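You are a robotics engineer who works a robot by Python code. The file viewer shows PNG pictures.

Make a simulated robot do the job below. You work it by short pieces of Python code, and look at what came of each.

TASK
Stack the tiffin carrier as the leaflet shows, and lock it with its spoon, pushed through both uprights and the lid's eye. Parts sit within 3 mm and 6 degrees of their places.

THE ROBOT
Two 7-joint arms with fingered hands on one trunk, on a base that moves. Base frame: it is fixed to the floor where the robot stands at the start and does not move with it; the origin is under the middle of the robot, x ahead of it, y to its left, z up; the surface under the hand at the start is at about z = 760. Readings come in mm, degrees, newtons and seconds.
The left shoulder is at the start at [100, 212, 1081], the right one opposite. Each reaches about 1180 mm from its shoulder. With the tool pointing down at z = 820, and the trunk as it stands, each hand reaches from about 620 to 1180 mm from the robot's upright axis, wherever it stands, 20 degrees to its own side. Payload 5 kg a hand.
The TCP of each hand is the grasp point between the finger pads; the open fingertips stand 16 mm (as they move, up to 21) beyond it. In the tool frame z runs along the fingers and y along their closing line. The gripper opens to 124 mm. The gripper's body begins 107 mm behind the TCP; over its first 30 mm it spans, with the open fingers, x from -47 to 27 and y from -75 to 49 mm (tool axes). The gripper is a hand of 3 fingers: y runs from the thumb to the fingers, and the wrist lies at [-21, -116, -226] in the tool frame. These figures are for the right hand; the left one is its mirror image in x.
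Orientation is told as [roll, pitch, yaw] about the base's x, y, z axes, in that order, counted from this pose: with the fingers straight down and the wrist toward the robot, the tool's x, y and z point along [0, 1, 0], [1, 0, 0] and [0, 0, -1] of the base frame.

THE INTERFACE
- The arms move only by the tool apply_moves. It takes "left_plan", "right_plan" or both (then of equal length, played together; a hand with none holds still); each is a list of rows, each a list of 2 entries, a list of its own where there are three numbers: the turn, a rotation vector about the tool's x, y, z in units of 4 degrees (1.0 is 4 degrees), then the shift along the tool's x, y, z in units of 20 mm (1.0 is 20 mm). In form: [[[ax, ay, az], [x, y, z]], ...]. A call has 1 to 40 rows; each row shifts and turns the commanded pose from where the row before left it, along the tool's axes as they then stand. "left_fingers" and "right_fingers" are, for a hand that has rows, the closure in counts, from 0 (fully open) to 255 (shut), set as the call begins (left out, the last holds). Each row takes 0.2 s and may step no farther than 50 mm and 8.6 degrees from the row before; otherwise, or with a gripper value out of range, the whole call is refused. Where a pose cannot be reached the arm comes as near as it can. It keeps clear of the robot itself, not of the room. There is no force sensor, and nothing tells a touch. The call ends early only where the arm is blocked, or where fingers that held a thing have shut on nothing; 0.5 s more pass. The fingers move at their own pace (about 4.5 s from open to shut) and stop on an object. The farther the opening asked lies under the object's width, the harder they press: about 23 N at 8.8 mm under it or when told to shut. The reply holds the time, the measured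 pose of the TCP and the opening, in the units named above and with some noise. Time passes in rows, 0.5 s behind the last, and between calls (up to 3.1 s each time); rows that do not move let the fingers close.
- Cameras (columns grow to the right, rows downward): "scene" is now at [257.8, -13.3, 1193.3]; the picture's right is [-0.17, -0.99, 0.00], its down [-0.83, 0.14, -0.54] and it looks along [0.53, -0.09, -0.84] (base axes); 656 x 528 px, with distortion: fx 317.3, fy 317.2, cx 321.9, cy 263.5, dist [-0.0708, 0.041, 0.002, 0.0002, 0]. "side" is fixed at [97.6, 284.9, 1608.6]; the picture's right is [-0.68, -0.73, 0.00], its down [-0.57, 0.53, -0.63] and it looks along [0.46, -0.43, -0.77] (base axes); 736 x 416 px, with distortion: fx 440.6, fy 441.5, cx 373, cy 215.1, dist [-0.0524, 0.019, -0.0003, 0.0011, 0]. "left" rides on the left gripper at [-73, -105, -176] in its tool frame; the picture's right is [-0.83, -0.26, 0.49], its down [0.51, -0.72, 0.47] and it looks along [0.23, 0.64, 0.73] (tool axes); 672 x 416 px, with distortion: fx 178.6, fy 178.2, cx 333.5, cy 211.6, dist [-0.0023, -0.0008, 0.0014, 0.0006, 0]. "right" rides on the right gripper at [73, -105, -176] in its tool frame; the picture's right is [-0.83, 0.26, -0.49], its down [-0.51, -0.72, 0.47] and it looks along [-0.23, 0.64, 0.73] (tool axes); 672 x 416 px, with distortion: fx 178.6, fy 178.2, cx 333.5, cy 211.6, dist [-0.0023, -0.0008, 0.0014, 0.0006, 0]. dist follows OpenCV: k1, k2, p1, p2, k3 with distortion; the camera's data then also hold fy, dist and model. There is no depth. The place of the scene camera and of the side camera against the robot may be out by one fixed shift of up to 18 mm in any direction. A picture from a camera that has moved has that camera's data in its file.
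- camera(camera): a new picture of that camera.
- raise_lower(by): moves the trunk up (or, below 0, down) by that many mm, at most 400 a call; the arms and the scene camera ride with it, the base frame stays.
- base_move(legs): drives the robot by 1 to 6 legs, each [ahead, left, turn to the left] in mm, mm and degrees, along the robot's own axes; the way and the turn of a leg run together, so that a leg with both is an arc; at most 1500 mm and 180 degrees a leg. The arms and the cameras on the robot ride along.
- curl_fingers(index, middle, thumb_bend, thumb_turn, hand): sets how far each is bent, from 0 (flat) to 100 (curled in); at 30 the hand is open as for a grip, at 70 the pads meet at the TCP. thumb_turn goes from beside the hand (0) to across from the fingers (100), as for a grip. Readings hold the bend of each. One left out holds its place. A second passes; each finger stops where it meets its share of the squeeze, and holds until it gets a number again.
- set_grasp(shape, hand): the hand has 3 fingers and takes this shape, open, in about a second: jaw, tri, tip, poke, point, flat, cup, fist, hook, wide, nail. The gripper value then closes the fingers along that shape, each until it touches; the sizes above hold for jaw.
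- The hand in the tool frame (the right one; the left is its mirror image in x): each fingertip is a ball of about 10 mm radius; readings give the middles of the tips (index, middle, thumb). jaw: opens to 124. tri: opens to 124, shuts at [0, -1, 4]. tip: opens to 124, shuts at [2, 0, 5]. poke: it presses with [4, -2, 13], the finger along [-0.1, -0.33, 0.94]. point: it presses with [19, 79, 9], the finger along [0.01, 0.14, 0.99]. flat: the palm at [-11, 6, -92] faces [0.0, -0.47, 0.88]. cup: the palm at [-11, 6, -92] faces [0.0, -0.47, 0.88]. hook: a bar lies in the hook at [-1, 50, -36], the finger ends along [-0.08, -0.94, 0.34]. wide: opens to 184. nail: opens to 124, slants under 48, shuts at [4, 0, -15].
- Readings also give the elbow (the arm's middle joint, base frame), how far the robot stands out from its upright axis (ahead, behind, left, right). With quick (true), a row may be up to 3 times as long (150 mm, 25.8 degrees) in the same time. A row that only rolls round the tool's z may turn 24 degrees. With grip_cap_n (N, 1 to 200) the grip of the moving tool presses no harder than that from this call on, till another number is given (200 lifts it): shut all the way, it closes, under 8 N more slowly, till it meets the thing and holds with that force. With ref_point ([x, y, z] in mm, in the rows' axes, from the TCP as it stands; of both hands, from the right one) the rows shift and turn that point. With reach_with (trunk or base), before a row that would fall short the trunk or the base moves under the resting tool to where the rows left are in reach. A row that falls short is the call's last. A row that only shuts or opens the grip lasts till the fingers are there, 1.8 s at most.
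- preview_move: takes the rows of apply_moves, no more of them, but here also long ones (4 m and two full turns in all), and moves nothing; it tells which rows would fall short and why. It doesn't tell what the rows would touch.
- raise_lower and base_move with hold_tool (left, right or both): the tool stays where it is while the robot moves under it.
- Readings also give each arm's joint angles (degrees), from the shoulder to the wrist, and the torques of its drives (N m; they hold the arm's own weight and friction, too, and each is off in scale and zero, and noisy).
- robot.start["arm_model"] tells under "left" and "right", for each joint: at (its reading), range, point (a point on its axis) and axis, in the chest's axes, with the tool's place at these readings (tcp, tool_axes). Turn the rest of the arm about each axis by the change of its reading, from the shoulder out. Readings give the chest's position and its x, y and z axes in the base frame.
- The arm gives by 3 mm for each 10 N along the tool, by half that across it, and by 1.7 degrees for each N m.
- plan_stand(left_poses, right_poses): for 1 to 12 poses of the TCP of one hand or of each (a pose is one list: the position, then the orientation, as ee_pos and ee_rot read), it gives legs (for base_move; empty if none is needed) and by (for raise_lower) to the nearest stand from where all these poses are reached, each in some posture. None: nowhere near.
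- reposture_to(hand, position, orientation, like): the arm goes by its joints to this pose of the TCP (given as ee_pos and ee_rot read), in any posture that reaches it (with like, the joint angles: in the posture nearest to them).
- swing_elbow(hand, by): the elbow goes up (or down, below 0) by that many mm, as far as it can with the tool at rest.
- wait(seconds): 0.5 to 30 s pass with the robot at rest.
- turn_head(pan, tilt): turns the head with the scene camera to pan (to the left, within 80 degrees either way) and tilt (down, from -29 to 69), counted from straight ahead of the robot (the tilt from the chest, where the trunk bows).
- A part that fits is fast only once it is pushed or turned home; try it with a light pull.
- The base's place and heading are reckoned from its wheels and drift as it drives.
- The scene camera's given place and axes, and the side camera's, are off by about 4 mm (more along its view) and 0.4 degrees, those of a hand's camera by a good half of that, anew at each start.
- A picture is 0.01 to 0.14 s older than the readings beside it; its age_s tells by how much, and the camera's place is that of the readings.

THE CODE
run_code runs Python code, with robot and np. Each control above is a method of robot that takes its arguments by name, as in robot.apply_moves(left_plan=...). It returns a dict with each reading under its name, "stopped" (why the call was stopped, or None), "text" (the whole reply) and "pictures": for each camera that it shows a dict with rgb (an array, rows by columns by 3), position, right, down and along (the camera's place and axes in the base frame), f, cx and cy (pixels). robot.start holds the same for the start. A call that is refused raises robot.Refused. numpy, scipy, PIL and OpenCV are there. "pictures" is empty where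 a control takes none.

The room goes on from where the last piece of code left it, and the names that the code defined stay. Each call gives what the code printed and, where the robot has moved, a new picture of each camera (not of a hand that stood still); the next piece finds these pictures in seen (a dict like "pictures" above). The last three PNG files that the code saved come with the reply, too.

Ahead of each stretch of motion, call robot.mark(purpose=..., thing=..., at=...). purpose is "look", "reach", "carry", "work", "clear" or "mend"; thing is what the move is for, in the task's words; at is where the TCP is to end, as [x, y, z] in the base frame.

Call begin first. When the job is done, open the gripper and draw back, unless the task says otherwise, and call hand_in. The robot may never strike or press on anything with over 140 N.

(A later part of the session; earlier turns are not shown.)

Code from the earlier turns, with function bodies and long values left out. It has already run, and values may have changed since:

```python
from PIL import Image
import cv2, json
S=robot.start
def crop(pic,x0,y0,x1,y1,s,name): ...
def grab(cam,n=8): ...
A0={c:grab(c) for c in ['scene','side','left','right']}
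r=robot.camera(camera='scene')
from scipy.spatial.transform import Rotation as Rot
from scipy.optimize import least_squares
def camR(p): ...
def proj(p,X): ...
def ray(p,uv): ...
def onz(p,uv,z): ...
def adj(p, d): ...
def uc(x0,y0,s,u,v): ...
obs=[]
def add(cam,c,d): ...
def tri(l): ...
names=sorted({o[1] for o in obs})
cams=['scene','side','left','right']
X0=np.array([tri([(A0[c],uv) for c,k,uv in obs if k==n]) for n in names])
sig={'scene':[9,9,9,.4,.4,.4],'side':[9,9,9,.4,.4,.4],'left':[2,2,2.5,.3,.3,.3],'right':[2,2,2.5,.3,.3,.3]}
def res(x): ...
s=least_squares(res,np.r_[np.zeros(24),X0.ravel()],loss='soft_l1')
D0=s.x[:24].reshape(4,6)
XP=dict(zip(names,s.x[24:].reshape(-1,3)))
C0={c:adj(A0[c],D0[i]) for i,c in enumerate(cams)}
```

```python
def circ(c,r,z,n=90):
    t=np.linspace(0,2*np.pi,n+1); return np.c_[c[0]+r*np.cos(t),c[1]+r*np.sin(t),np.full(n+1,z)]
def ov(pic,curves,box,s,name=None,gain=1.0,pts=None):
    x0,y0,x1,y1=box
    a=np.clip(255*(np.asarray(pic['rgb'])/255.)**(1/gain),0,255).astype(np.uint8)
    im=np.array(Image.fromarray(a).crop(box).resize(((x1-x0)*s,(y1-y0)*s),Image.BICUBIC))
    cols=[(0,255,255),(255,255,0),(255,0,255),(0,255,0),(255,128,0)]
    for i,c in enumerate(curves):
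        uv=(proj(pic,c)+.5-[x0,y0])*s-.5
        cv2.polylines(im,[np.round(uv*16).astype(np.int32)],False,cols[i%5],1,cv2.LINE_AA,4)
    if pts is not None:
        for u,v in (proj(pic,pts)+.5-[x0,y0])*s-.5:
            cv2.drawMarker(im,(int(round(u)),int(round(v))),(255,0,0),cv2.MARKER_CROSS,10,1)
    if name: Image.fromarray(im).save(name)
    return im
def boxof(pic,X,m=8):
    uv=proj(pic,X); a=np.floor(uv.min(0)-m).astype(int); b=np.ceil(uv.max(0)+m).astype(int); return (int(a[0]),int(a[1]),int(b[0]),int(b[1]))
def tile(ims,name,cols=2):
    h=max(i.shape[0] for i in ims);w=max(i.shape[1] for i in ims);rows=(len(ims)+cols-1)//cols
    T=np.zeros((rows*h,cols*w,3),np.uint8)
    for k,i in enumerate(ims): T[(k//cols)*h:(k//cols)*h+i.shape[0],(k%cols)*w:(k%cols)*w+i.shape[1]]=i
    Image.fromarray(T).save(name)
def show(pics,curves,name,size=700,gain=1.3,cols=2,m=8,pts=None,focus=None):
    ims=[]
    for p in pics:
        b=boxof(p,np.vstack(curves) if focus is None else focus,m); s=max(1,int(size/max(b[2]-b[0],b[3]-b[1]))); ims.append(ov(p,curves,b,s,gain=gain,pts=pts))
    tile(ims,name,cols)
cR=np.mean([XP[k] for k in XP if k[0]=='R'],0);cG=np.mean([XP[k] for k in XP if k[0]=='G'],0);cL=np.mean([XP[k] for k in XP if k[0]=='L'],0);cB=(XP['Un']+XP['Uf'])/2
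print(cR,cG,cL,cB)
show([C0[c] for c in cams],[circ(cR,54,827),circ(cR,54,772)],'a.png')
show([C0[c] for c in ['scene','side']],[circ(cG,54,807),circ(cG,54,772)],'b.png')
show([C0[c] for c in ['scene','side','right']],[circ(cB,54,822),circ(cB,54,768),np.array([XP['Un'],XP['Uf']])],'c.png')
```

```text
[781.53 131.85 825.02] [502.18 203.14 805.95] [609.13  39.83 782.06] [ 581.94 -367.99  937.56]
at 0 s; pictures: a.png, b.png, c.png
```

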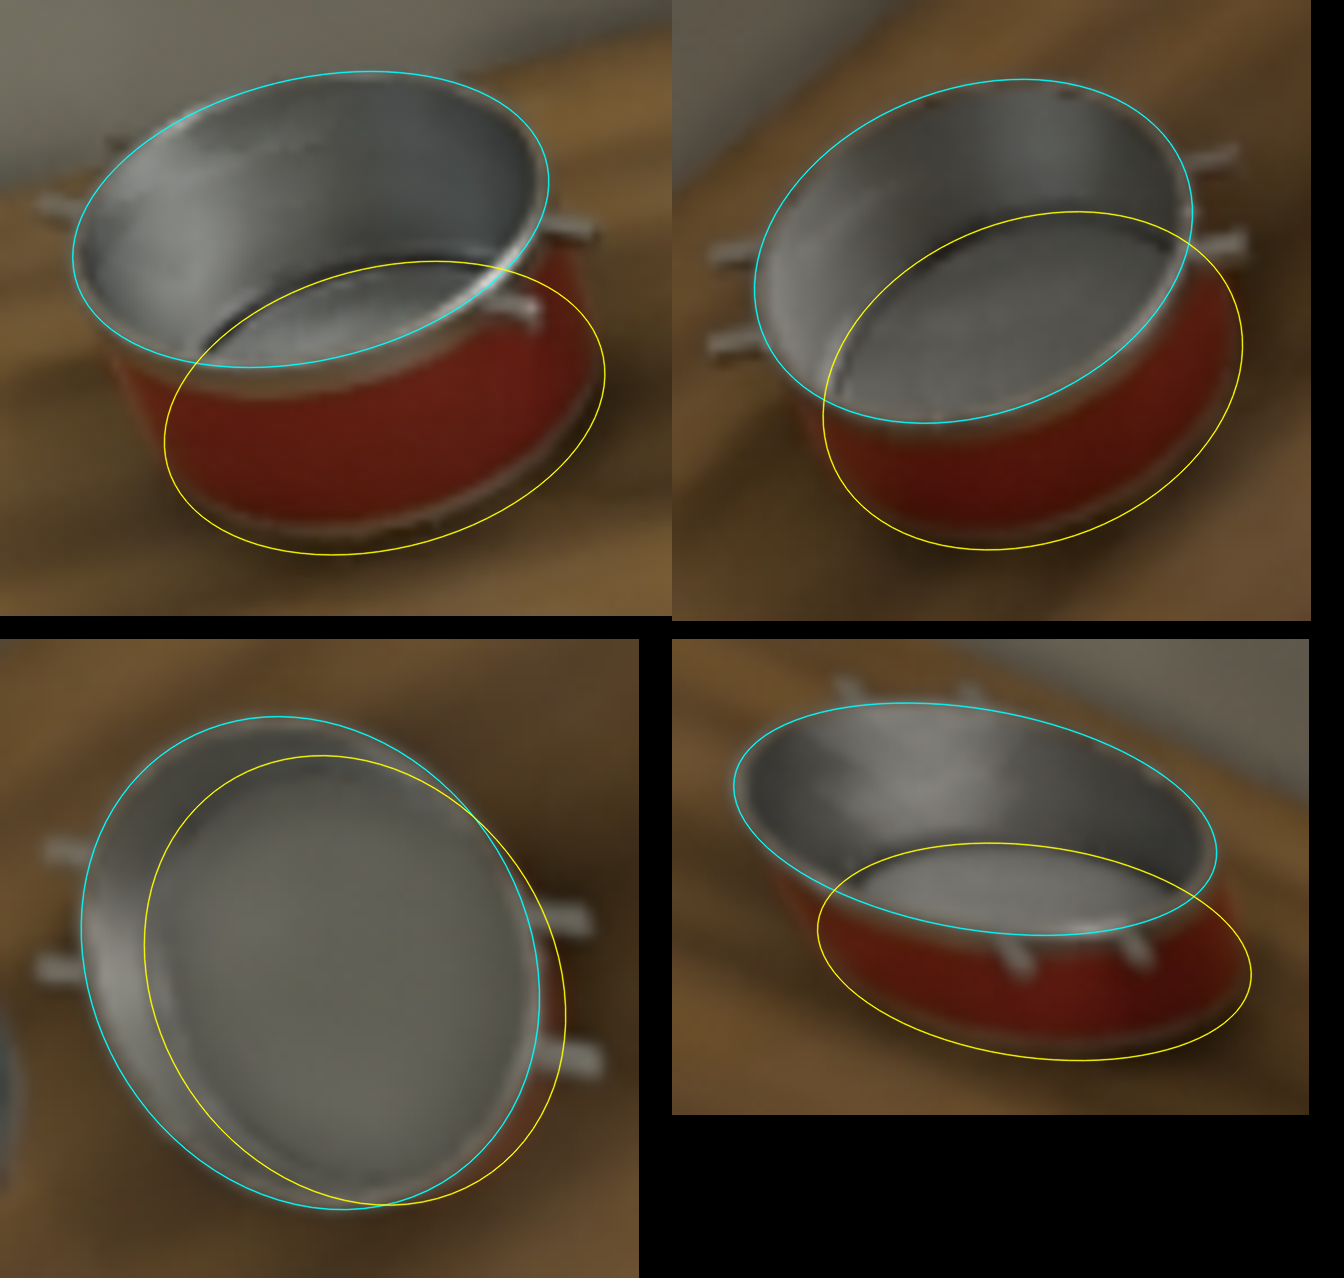

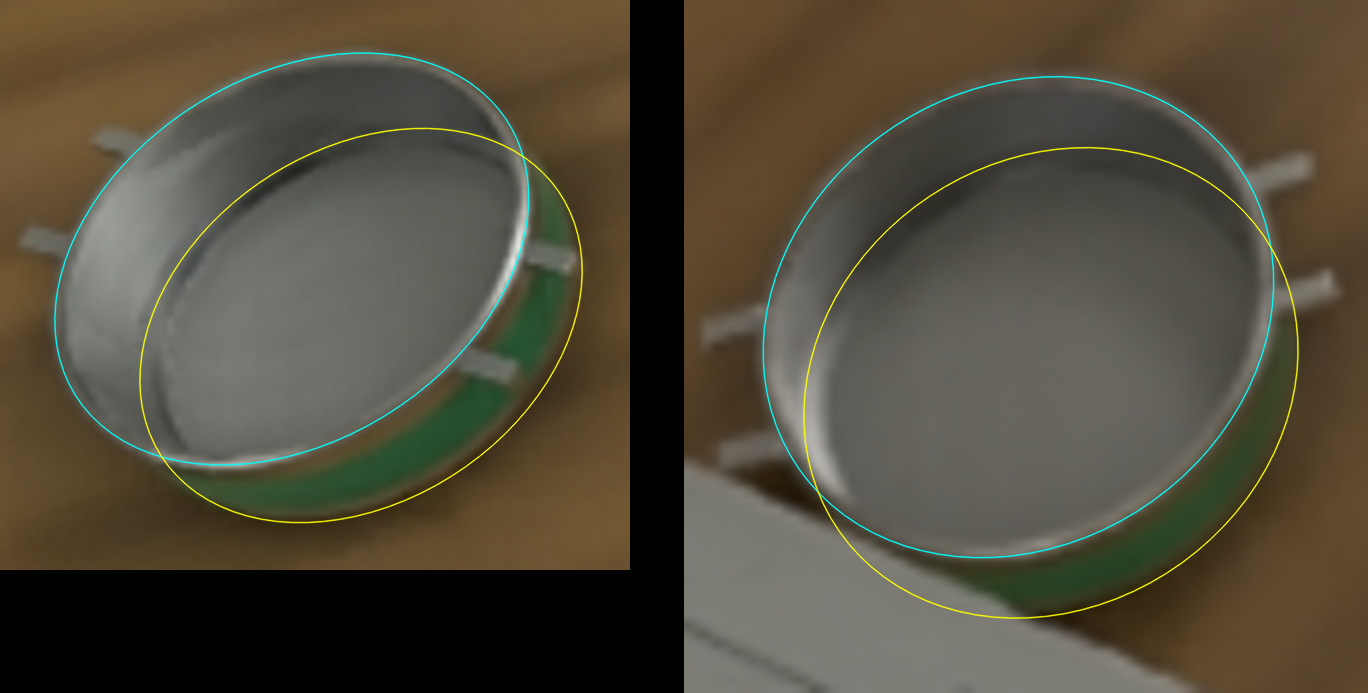

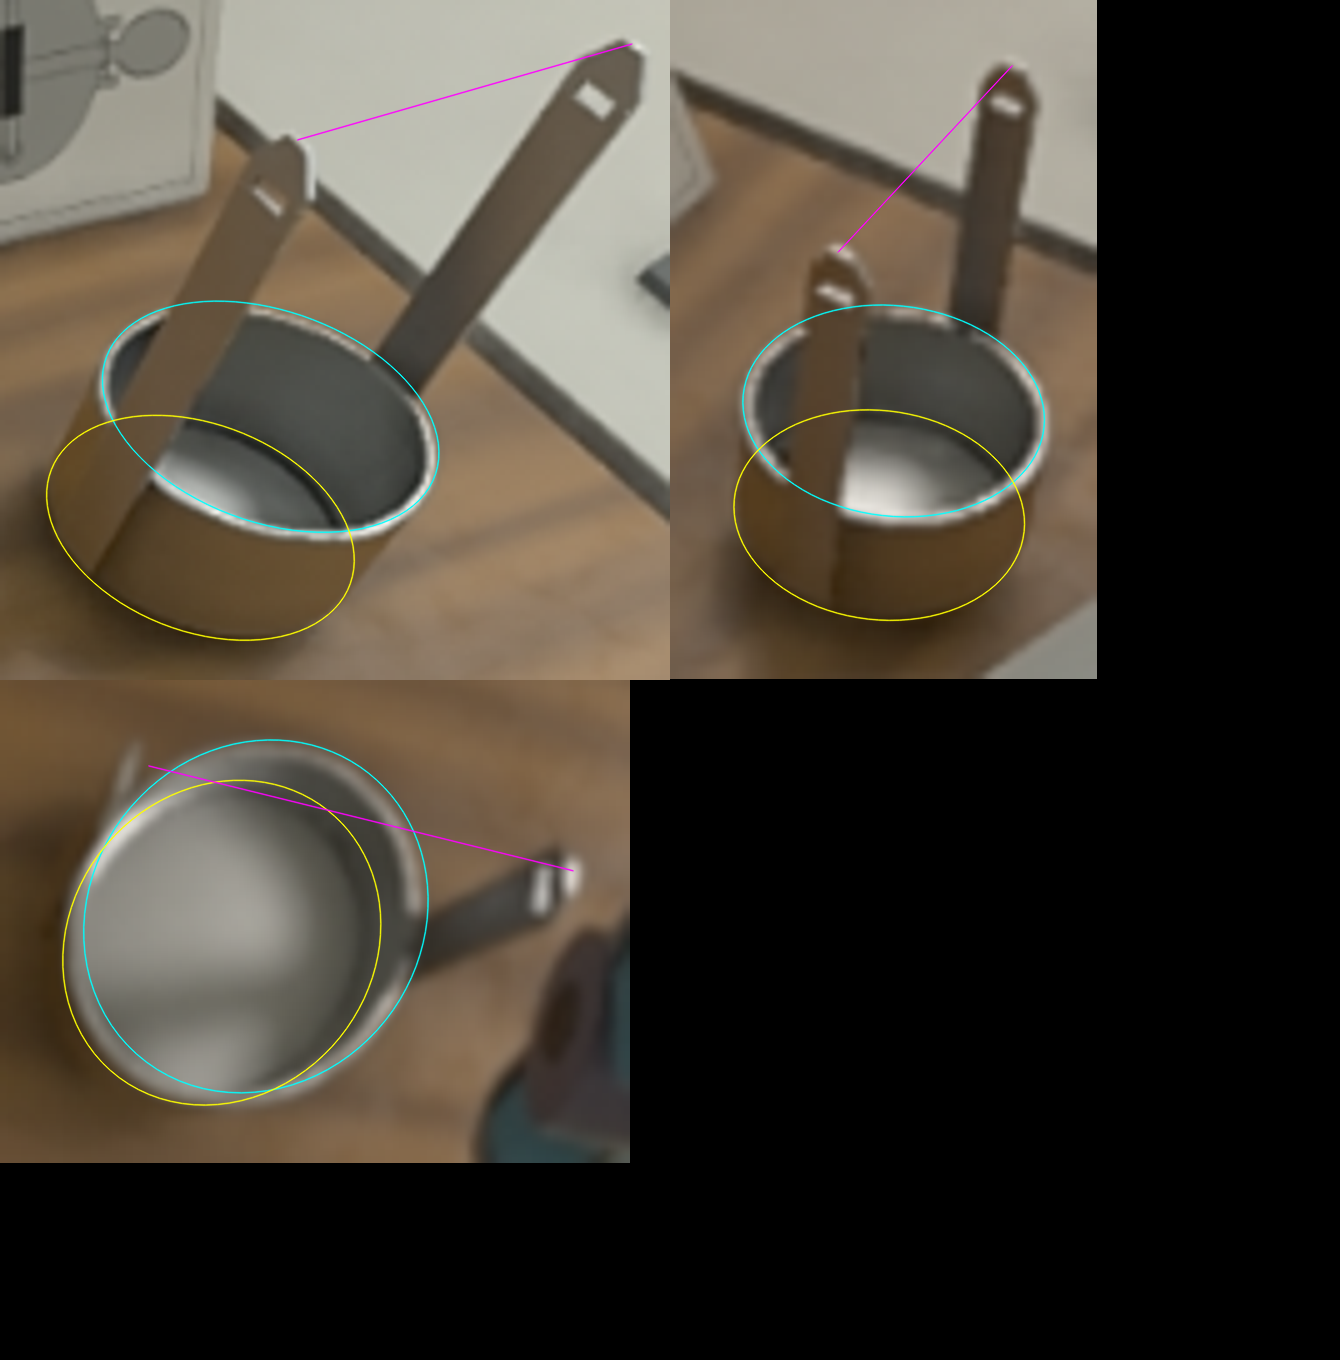

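```python
R0=np.array([[0,1,0],[1,0,0],[0,0,-1.]]).T
def RT(rpy): return Rot.from_euler('xyz',rpy,degrees=True).as_matrix()@R0
def RPY(R): return Rot.from_matrix(R@R0.T).as_euler('xyz',degrees=True)
AM=S['arm_model']
def fk(h,q,chest):
    m=AM[h];R=np.eye(3);t=np.zeros(3);pts=[]
    for i in range(7):
        a=np.array(m['axis'][i]);p=np.array(m['point'][i]);pts.append(R@p+t)
        Ri=Rot.from_rotvec(a/np.linalg.norm(a)*np.radians(q[i]-m['at'][i])).as_matrix()
        t=R@(p-Ri@p)+t;R=R@Ri
    cp,cA=chest
    return cp+cA@(R@np.array(m['tcp'])+t), cA@R@np.array(m['tool_axes']).T, cp+np.array(pts)@cA.T
def chest(r): return np.array(r['chest position']),np.array(r['chest axes']).T
print(fk('right',S['right_joint angles'],chest(S)))
def ik(h,pos,R,ch,q0,w=0.02):
    rg=np.array(AM[h]['range'])
    def f(q):
        p,Rq,_=fk(h,q,ch); return np.r_[p-pos,200*Rot.from_matrix(Rq@R.T).as_rotvec(),w*(q-q0)]
    s=least_squares(f,np.clip(q0,rg[:,0]+1,rg[:,1]-1),bounds=(rg[:,0],rg[:,1]),max_nfev=60)
    return s.x,np.linalg.norm(s.fun[:6])
poses=dict(red=[781,132,808,0,0,-28],green=[502,203,792,0,0,-25],base=[580,-365,850,0,0,11],baseH=[580,-365,1000,0,0,11],lid=[609,40,830,0,0,-7],lidP=[580,-365,955,0,0,101],lidM=[580,-365,955,0,0,-79],spP=[460,-192,795,0,0,100],spM=[460,-192,795,0,0,-80],insL=[535,-145,927,0,0,11],insR=[623,-585,927,0,0,11])
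for k,v in poses.items():
    print(k,'R',robot.plan_stand(right_poses=[v])['text'].replace('\n',' '),'| L',robot.plan_stand(left_poses=[v])['text'].replace('\n',' '))
print(robot.plan_stand(right_poses=[poses[k] for k in ['red','green','base','baseH','lid','lidP','spP','insL']])['text'])
```

```text
(array([ 577.68, -383.61, 1088.04]), array([[-0.,  1., -0.],
       [ 1.,  0., -0.],
       [-0., -0., -1.]]), array([[ 100.  , -128.2 , 1081.93],
       [ 100.  , -211.9 , 1081.93],
       [  97.03, -350.98, 1117.24],
       [ 122.63, -672.33, 1214.96],
       [ 244.3 , -604.16, 1257.63],
       [ 461.96, -405.04, 1313.5 ],
       [ 495.05, -405.03, 1269.58]]))
red R legs: [] by: 0.0 | L legs: [] by: 0.0
green R legs: [] by: -100.0 | L legs: [] by: 100.0
base R legs: [] by: 0.0 | L legs: [] by: -100.0
baseH R legs: [] by: 0.0 | L legs: [[75.0, 0.0, 0.0]] by: 0.0
lid R legs: [] by: 0.0 | L legs: [] by: 0.0
lidP R legs: [] by: 0.0 | L legs: [[0.0, -75.0, 0.0], [0.0, 0.0, -15.0]] by: 0.0
lidM R legs: [] by: 0.0 | L legs: [] by: 0.0
spP R legs: [] by: 0.0 | L legs: [] by: 0.0
spM R legs: [] by: 100.0 | L legs: [] by: 0.0
insL R legs: [[-75.0, 0.0, 0.0]] by: 0.0 | L legs: [] by: 0.0
insR R legs: [] by: 0.0 | L legs: [[75.0, -150.0, 0.0]] by: 0.0
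legs: [[-75.0, 75.0, 0.0]]
by: 0.0
at 0 s; pictures: scene, side
```

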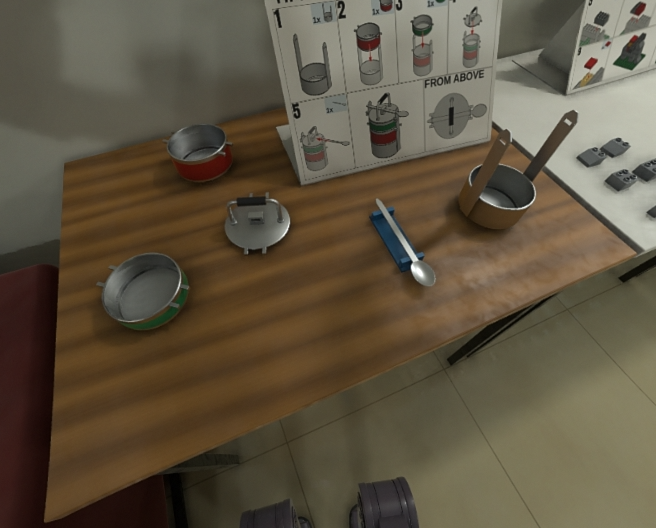

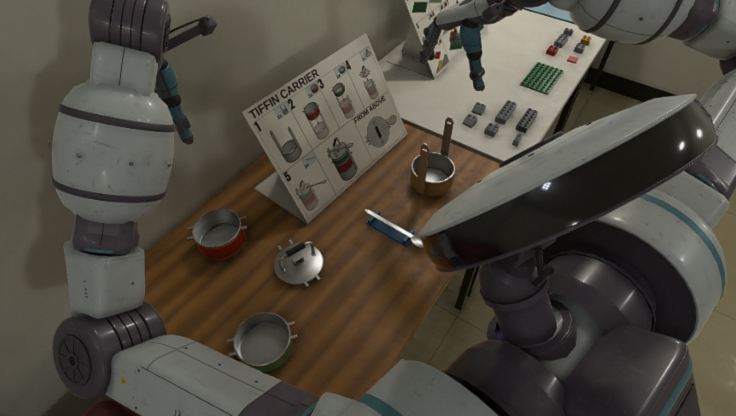

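```python
from scipy.optimize import minimize
def best(h,pose,ch,q0):
    rg=np.array(AM[h]['range']);R=RT(pose[3:]);pos=np.array(pose[:3],float)
    def f(q):
        p,Rq,_=fk(h,q,ch); m=np.minimum(q-rg[:,0],rg[:,1]-q)
        return np.r_[p-pos,200*Rot.from_matrix(Rq@R.T).as_rotvec(),0.05*np.maximum(0,35-m),0.002*(q-q0)]
    s=least_squares(f,np.clip(q0,rg[:,0]+1,rg[:,1]-1),bounds=(rg[:,0],rg[:,1]),max_nfev=50)
    q=s.x;return q,np.linalg.norm(s.fun[:6]),np.minimum(q-rg[:,0],rg[:,1]-q).min(),fk(h,q,ch)[2][3]
cp,cA=chest(S)
for h,ks,shs in [('right',['red','green','base','baseH','lid','lidP','spP','insL'],[(-75,75),(-140,60)]),('left',['red','green','base','baseH','lid','lidM','spM','insR'],[(0,0),(-100,-150)])]:
  for sh in shs:
    print(h,sh)
    for k in ks:
        q,e,m,el=best(h,poses[k],(cp+[sh[0],sh[1],0],cA),np.array(S[h+'_joint angles'])); print('  ',k,q.round(0),round(e,1),round(m),el.round(0))
print('leaf TL',tri([(C0['right'],(196,56)),(C0['left'],(448,202)),(C0['side'],(241,108))]))
print('leaf TR',tri([(C0['left'],(672,60)),(C0['side'],(365,34))]),tri([(C0['right'],(371,162)),(C0['side'],(365,34))]))
print('table',onz(C0['scene'],[(64,163),(45,519),(637,253),(494,124),(276,127)],769))
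```

```text
right (-75, 75)
   red [-59. 147.  90. 104.  46. -75. 102.] 86.5 0 [ 444. -367. 1039.]
   green [-64. 147.  90. 132.  47. -89. 120.] 98.7 0 [ 439. -367. 1006.]
   base [ 19.  98.  12. 120.  77. -47.  29.] 0.0 24 [  82. -609. 1144.]
   baseH [ 29. 102.  19. 117.  92. -59.  23.] 0.0 27 [  74. -602. 1188.]
   lid [-40. 144.  71. 124.  56. -80. 101.] 0.0 3 [ 423. -390. 1168.]
   lidP [-25. 109.  65.  92. 136. -87. -83.] 0.0 28 [ 193. -580. 1157.]
   spP [-17. 110.  39. 122. 129. -53. -72.] 0.0 22 [ 189. -580. 1167.]
   insL [ -8. 114.  50. 136.  70. -59.  64.] 0.0 8 [ 198. -561. 1225.]
right (-140, 60)
   red [-60. 147.  90.  98.  45. -66.  99.] 114.8 0 [ 378. -382. 1035.]
   green [-63. 147.  90. 126.  45. -83. 116.] 107.1 0 [ 375. -382. 1011.]
   base [  2. 112.  21. 113.  82. -36.  32.] 0.0 31 [  94. -592. 1220.]
   baseH [ 13. 112.  28. 110.  96. -51.  23.] 0.0 34 [  67. -589. 1248.]
   lid [-43. 147.  74. 114.  56. -77.  95.] 0.0 0 [ 374. -384. 1152.]
   lidP [-32. 116.  72.  82. 136. -88. -84.] 0.0 27 [ 190. -566. 1159.]
   spP [-32. 114.  55. 114. 129. -56. -71.] 0.0 30 [ 176. -575. 1147.]
   insL [-26. 117.  68. 128.  70. -63.  60.] 0.1 16 [ 188. -561. 1185.]
left (0, 0)
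   red [ 88.  41. -44. 109.  53. -80.  22.] 0.0 35 [410. 506. 865.]
   green [ 56.  63. -22. 144.  58. -81.  33.] 23.6 0 [209. 630. 874.]
   base [ 141.  -15. -102.   94.   71.  -92.  120.] 0.0 8 [ 540.   55. 1191.]
   baseH [151. -13. -92.  91.  80. -97. 113.] 0.0 10 [ 518.   71. 1272.]
   lid [129.  44. -97. 135.  51. -83.  88.] 0.0 9 [ 471.  516. 1095.]
   lidM [135.   2. -87.  96.  88. -57.  18.] 0.0 25 [ 574.  195. 1157.]
   spM [ 94.  18. -70. 129.  58. -80.  19.] 0.0 15 [499. 330. 844.]
   insR [135. -23. -90.  73.  61. -81. 107.] 84.1 0 [ 522.   -8. 1143.]
left (-100, -150)
   red [ 85.  38. -28.  89.  56. -81.  -4.] 0.0 34 [311. 341. 847.]
   green [ 41.  57.   5. 129.  63. -80.   8.] 0.0 15 [ 55. 467. 831.]
   base [ 140.    4. -104.  103.   66.  -87.  112.] 0.0 27 [ 468.   63. 1187.]
   baseH [148.   6. -95. 100.  75. -93. 104.] 0.0 22 [ 447.   76. 1257.]
   lid [ 98.  56. -59. 124.  50. -82.  54.] 0.0 20 [266. 440. 956.]
   lidM [113.  12. -61.  97.  79. -80.  -1.] 0.0 35 [464. 134. 986.]
   spM [ 86.  34. -53. 126.  71. -80.  -4.] 0.0 18 [330. 305. 832.]
   insR [140. -22. -97.  62.  69. -89.  96.] 0.0 1 [ 419. -152. 1176.]
leaf TL [ 832.63  -24.22 1035.89]
leaf TR [ 909.01 -427.21  984.61] [ 905.34 -438.36 1023.69]
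table [[ 851.05  423.54  769.  ]
 [ 256.34  287.1   769.  ]
 [ 443.07 -560.18  769.  ]
 [ 808.31 -495.11  769.  ]
 [ 881.06  -16.64  769.  ]]
at 0 s; pictures: none, as the robot has not moved
```

```python
CMD={h:(np.array(S[h+'_ee_pos'],float),RT(S[h+'_ee_rot'])) for h in ['left','right']}
def torows(start,seq):
    p,R=start;rows=[]
    for p2,R2 in seq:
        rows.append([list(map(float,np.degrees(Rot.from_matrix(R.T@R2).as_rotvec())/4)),list(map(float,R.T@(p2-p)/20))]);p,R=p2,R2
    return rows
def PR(v): return (np.array(v[:3],float),RT(v[3:]))
def instand(v,st):
    a=np.radians(-st[2]);d=np.array(v[:2])-st[:2]
    return [d[0]*np.cos(a)-d[1]*np.sin(a),d[0]*np.sin(a)+d[1]*np.cos(a),v[2],v[3],v[4],v[5]-st[2]]
def prev(h,vs,st=(0,0,0),other=None):
    rows=torows(CMD[h],[PR(instand(v,st)) for v in vs]);kw={h+'_plan':rows}
    if other is not None:
        o='left' if h=='right' else 'right'
        kw[o+'_plan']=torows(CMD[o],[PR(other)]*len(rows))
    try: return robot.preview_move(**kw)['text']
    except robot.Refused as e: return 'REF '+str(e)
def up(v,z): w=list(v);w[2]=z;return w
p=poses
for st in [(-100,75,0),(-150,50,0),(-200,0,0)]:
    print('R',st)
    print(prev('right',[[620,0,1000,0,0,-15],up(p['red'],900),p['red'],up(p['red'],900),[600,-50,980,0,0,-10],p['baseH'],p['base'],p['baseH'],up(p['green'],900),p['green']],st,[750,450,1100,0,0,0]))
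    print(prev('right',[up(p['lid'],920),p['lid'],up(p['lid'],920),up(p['lidP'],1010),p['lidP'],up(p['lidP'],1010),up(p['spP'],900),p['spP'],up(p['spP'],900),p['insL']],st,[750,450,1100,0,0,0]))
for st in [(-60,-100,0),(-100,-150,0)]:
    print('L',st)
    print(prev('left',[up(p['red'],900),p['red'],up(p['red'],900),[600,-50,980,0,0,-10],p['baseH'],p['base'],p['baseH'],up(p['green'],900),p['green']],st,[600,-550,1100,0,0,30]))
    print(prev('left',[up(p['lid'],920),p['lid'],up(p['lid'],920),up(p['lidM'],1010),p['lidM'],up(p['lidM'],1010),up(p['spM'],900),p['spM'],up(p['spM'],900),p['insR']],st,[600,-550,1100,0,0,30]))
```

```text
R (-100, 75, 0)
right hand would fall short: row 2, 3, 4, 5, 9, 10 (row 2: joint 2 at its end (1 is at the shoulder); short by 169.0 mm and 10.0 degrees; another posture of the arm reaches the last pose; with reach_with the robot looks for a place from which the rows are in reach)
left fingertips at the last pose, as now bent (base frame): [[821.0, 442.0, 1096.0], [821.0, 467.0, 1095.0], [678.0, 451.0, 1098.0]]
right fingertips at the last pose, as now bent (base frame): [[670.0, 106.0, 789.0], [661.0, 83.0, 788.0], [537.0, 158.0, 791.0]]
every row is in reach
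left fingertips at the last pose, as now bent (base frame): [[821.0, 442.0, 1096.0], [821.0, 467.0, 1095.0], [678.0, 451.0, 1098.0]]
right fingertips at the last pose, as now bent (base frame): [[703.0, -198.0, 924.0], [709.0, -222.0, 923.0], [564.0, -234.0, 926.0]]
R (-150, 50, 0)
right hand would fall short: row 2, 3, 4, 5, 9, 10 (row 2: joint 2 at its end (1 is at the shoulder); short by 217.0 mm and 12.0 degrees; another posture of the arm reaches the last pose; with reach_with the robot looks for a place from which the rows are in reach)
left fingertips at the last pose, as now bent (base frame): [[821.0, 442.0, 1096.0], [821.0, 467.0, 1095.0], [678.0, 451.0, 1098.0]]
right fingertips at the last pose, as now bent (base frame): [[720.0, 131.0, 789.0], [711.0, 108.0, 788.0], [587.0, 183.0, 791.0]]
right hand would fall short: row 3 (row 3: joint 2 at its end (1 is at the shoulder); short by 23.0 mm and 0.0 degrees; another posture of the arm reaches the last pose; with reach_with the robot looks for a place from which the rows are in reach)
left fingertips at the last pose, as now bent (base frame): [[821.0, 442.0, 1096.0], [821.0, 467.0, 1095.0], [678.0, 451.0, 1098.0]]
right fingertips at the last pose, as now bent (base frame): [[753.0, -173.0, 924.0], [759.0, -197.0, 923.0], [614.0, -209.0, 926.0]]
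R (-200, 0, 0)
right hand would fall short: row 1, 2, 3, 4, 5, 9, 10 (row 1: joint 2 at its end (1 is at the shoulder); short by 52.0 mm and 2.0 degrees; another posture of the arm reaches the last pose; with reach_with the robot looks for a place from which the rows are in reach)
left fingertips at the last pose, as now bent (base frame): [[821.0, 442.0, 1096.0], [821.0, 467.0, 1095.0], [678.0, 451.0, 1098.0]]
right fingertips at the last pose, as now bent (base frame): [[770.0, 181.0, 789.0], [761.0, 158.0, 788.0], [637.0, 233.0, 791.0]]
right hand would fall short: row 1, 2, 3, 4 (row 1: joint 2 at its end (1 is at the shoulder); short by 69.0 mm and 1.0 degrees; another posture of the arm reaches the last pose; with reach_with the robot looks for a place from which the rows are in reach)
left fingertips at the last pose, as now bent (base frame): [[821.0, 442.0, 1096.0], [821.0, 467.0, 1095.0], [678.0, 451.0, 1098.0]]
right fingertips at the last pose, as now bent (base frame): [[803.0, -123.0, 924.0], [809.0, -147.0, 923.0], [664.0, -159.0, 926.0]]
L (-60, -100, 0)
every row is in reach
left fingertips at the last pose, as now bent (base frame): [[623.0, 266.0, 788.0], [633.0, 288.0, 787.0], [497.0, 334.0, 790.0]]
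right fingertips at the last pose, as now bent (base frame): [[657.0, -507.0, 1097.0], [670.0, -528.0, 1096.0], [538.0, -586.0, 1099.0]]
left hand would fall short: row 10 (row 10: joint 2 at its end (1 is at the shoulder); short by 23.0 mm and 5.0 degrees; no clear posture reaches the last pose from here; it does with the base -71.0 mm ahead and -71.0 to the left and the trunk moved by -150.0; with reach_with the robot looks for a place from which the rows are in reach)
left fingertips at the last pose, as now bent (base frame): [[755.0, -479.0, 923.0], [750.0, -455.0, 922.0], [613.0, -498.0, 925.0]]
right fingertips at the last pose, as now bent (base frame): [[657.0, -507.0, 1097.0], [670.0, -528.0, 1096.0], [538.0, -586.0, 1099.0]]
L (-100, -150, 0)
every row is in reach
left fingertips at the last pose, as now bent (base frame): [[663.0, 316.0, 788.0], [673.0, 338.0, 787.0], [537.0, 384.0, 790.0]]
right fingertips at the last pose, as now bent (base frame): [[657.0, -507.0, 1097.0], [670.0, -528.0, 1096.0], [538.0, -586.0, 1099.0]]
every row is in reach
left fingertips at the last pose, as now bent (base frame): [[795.0, -429.0, 923.0], [790.0, -405.0, 922.0], [653.0, -448.0, 925.0]]
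right fingertips at the last pose, as now bent (base frame): [[657.0, -507.0, 1097.0], [670.0, -528.0, 1096.0], [538.0, -586.0, 1099.0]]
at 0 s; pictures: scene, side
```

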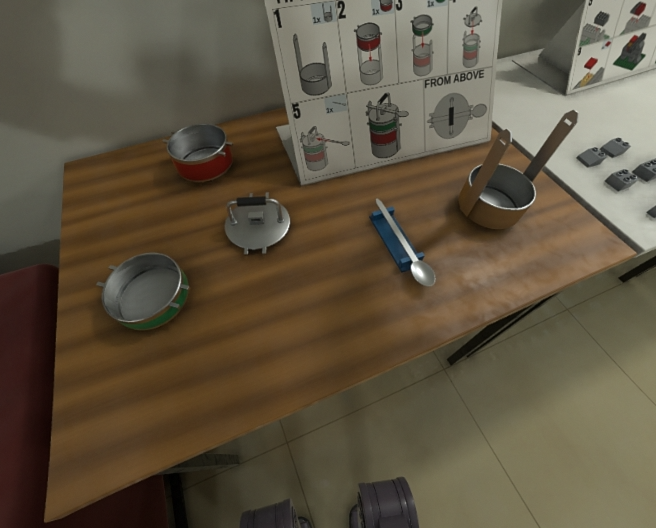

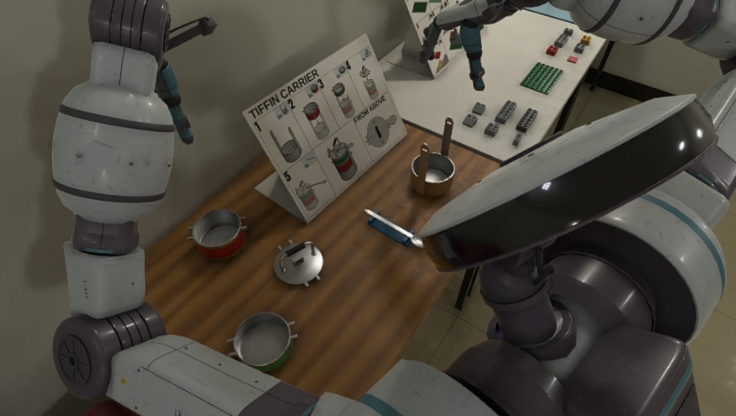

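```python
for st in [(-110,-190,0),(-130,-180,0),(-100,-170,0)]:
    print(st)
    print(' L tins',prev('left',[up(p['red'],900),p['red'],up(p['red'],900),[600,-50,980,0,0,-10],p['baseH'],p['base'],p['baseH'],up(p['green'],900),p['green']],st).split('\n')[0])
    print(' L lid sp',prev('left',[up(p['lid'],920),p['lid'],up(p['lid'],920),up(p['lidM'],1010),p['lidM'],up(p['lidM'],1010),up(p['spM'],900),p['spM'],up(p['spM'],900),p['insR']],st).split('\n')[0])
    print(' R P',prev('right',[up(p['spP'],900),p['spP'],up(p['spP'],900),p['insL'],[562,-280,927,0,0,11]],st).split('\n')[0])
    print(' R M',prev('right',[up(p['spM'],900),p['spM'],up(p['spM'],900),p['insR']],st).split('\n')[0])
```

```text
(-110, -190, 0)
 L tins every row is in reach
 L lid sp left hand would fall short: row 10 (row 10: the arm would meet the other arm; short by 56.0 mm and 12.0 degrees; the last pose is in reach with the trunk moved by -100.0 mm; with reach_with the robot looks for a place from which the rows are in reach)
 R P every row is in reach
 R M right hand would fall short: row 1, 2, 3, 4 (row 1: joint 2, 6 at its end (1 is at the shoulder); short by 103.0 mm and 19.0 degrees; another posture of the arm reaches the last pose; with reach_with the robot looks for a place from which the rows are in reach)
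(-130, -180, 0)
 L tins every row is in reach
 L lid sp left hand would fall short: row 10 (row 10: the arm would meet the other arm; short by 65.0 mm and 14.0 degrees; the last pose is in reach with the trunk moved by -100.0 mm; with reach_with the robot looks for a place from which the rows are in reach)
 R P every row is in reach
 R M right hand would fall short: row 1, 2, 3, 4 (row 1: joint 2, 6 at its end (1 is at the shoulder); short by 94.0 mm and 18.0 degrees; another posture of the arm reaches the last pose; with reach_with the robot looks for a place from which the rows are in reach)
(-100, -170, 0)
 L tins every row is in reach
 L lid sp left hand would fall short: row 10 (row 10: the arm would meet the other arm; short by 66.0 mm and 14.0 degrees; the last pose is in reach with the trunk moved by 100.0 mm; with reach_with the robot looks for a place from which the rows are in reach)
 R P every row is in reach
 R M right hand would fall short: row 1, 2, 3, 4 (row 1: joint 2, 6 at its end (1 is at the shoulder); short by 86.0 mm and 17.0 degrees; another posture of the arm reaches the last pose; with reach_with the robot looks for a place from which the rows are in reach)
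at 0 s; pictures: scene, side
```

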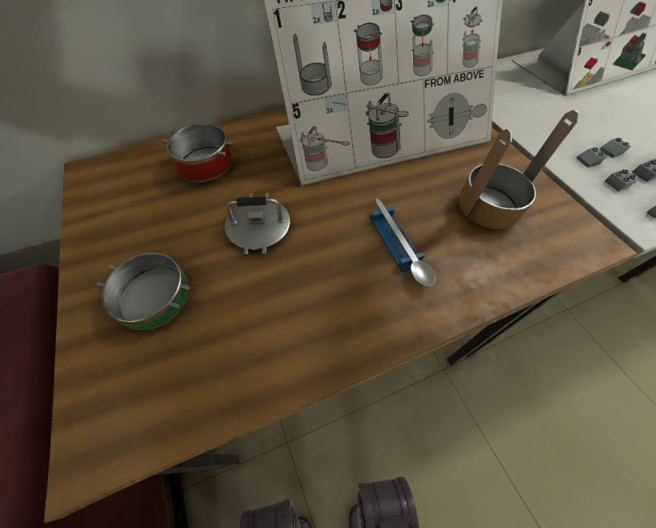

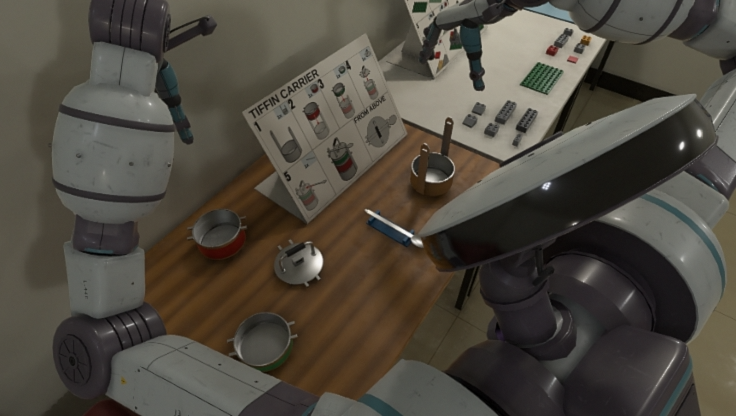

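```python
robot.mark(purpose='reach',thing='red tin',at=[781,132,810])
r=robot.base_move(legs=[[-110,-190,0]],hold_tool='left')
print(r['text']); last=r
```

```text
clock: 4.8
left_ee_pos: [816.9, 126.8, 1105.6]
left_ee_rot: [0.0, 0.1, -0.1]
left_gripper_width: 123.7
left_shape: jaw
left_bend: [30.0, 30.0, 30.0, 97.0]
left_fingertips: [[-8.7, 70.7, 3.9], [16.5, 71.4, 5.6], [0.2, -71.1, 2.1]]
left_joint angles: [114.8, 33.3, -32.4, 77.5, 45.7, -101.2, 19.0]
left_joint torques: [52.44, 2.21, 14.9, 6.66, -0.33, 1.14, 0.16]
left_elbow: [397.8, 268.5, 1028.6]
right_ee_pos: [467.4, -575.1, 1088.4]
right_ee_rot: [-0.1, 0.0, -0.2]
right_gripper_width: 123.6
right_shape: jaw
right_bend: [30.0, 30.0, 30.0, 97.0]
right_fingertips: [[8.3, 71.4, 4.3], [-16.1, 71.7, 5.1], [-0.2, -71.8, 1.7]]
right_joint angles: [41.2, 104.3, 21.2, 127.7, 92.5, -73.3, 43.8]
right_joint torques: [12.73, 26.14, 11.12, -6.88, -0.88, 1.09, -0.01]
right_elbow: [13.7, -863.6, 1214.1]
trunk travel left (down, up): [-270.0, 294.0]
robot x, y, heading: [-110.1, -189.0, -0.1]
stands out: [1021.0, 298.0, 551.0, 763.0]
chest position: [-26.1, -190.8, 1092.7]
chest axes: [[0.8047, -0.0023, -0.5937], [0.0026, 1.0, -0.0003], [0.5937, -0.0013, 0.8047]]
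head pan, tilt: [-9.6, 57.5]
at 5 s; pictures: scene, right, side
```

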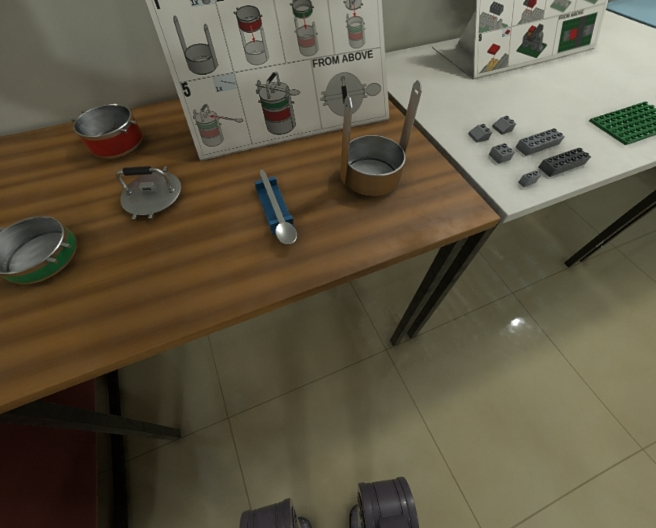

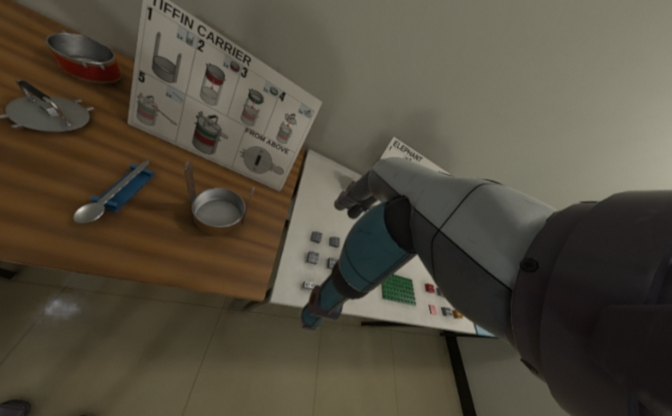

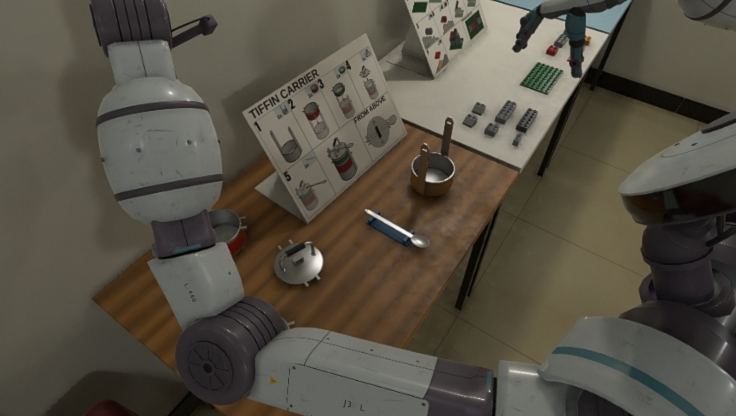

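```python
A1={c:grab(c) for c in cams}
for k,v in A1.items(): print(k,v['position'],v['right'].tolist(),v['along'].tolist())
C1={c:adj(A1[c],D0[i]) for i,c in enumerate(cams)}
pts=np.array(list(XP.values()))
ov(C1['scene'],[],(240,70,440,255),7,'a.png',1.2,pts);
ov(C1['scene'],[],(0,95,210,290),7,'b.png',1.2,pts);
ov(C1['right'],[],(65,140,295,245),7,'c.png',1.2,pts);
```

```text
scene [ 148.5 -203.9 1192.8] [-0.1696, -0.9855, 0.0003] [0.5288, -0.09130000000000002, -0.8438]
side [  97.6  284.9 1608.6] [-0.6814, -0.7319, 0.0] [0.46389999999999987, -0.43190000000000006, -0.7735000000000001]
left [ 712.    52.1 1281.9] [-0.2626, -0.8301999999999998, -0.4918] [0.64, 0.2316, -0.7327000000000001]
right [ 363.  -502.3 1263.3] [0.25919999999999993, -0.8315, 0.4914] [0.6405, -0.23289999999999994, -0.7319]
at 5 s; pictures: a.png, b.png, c.png
```

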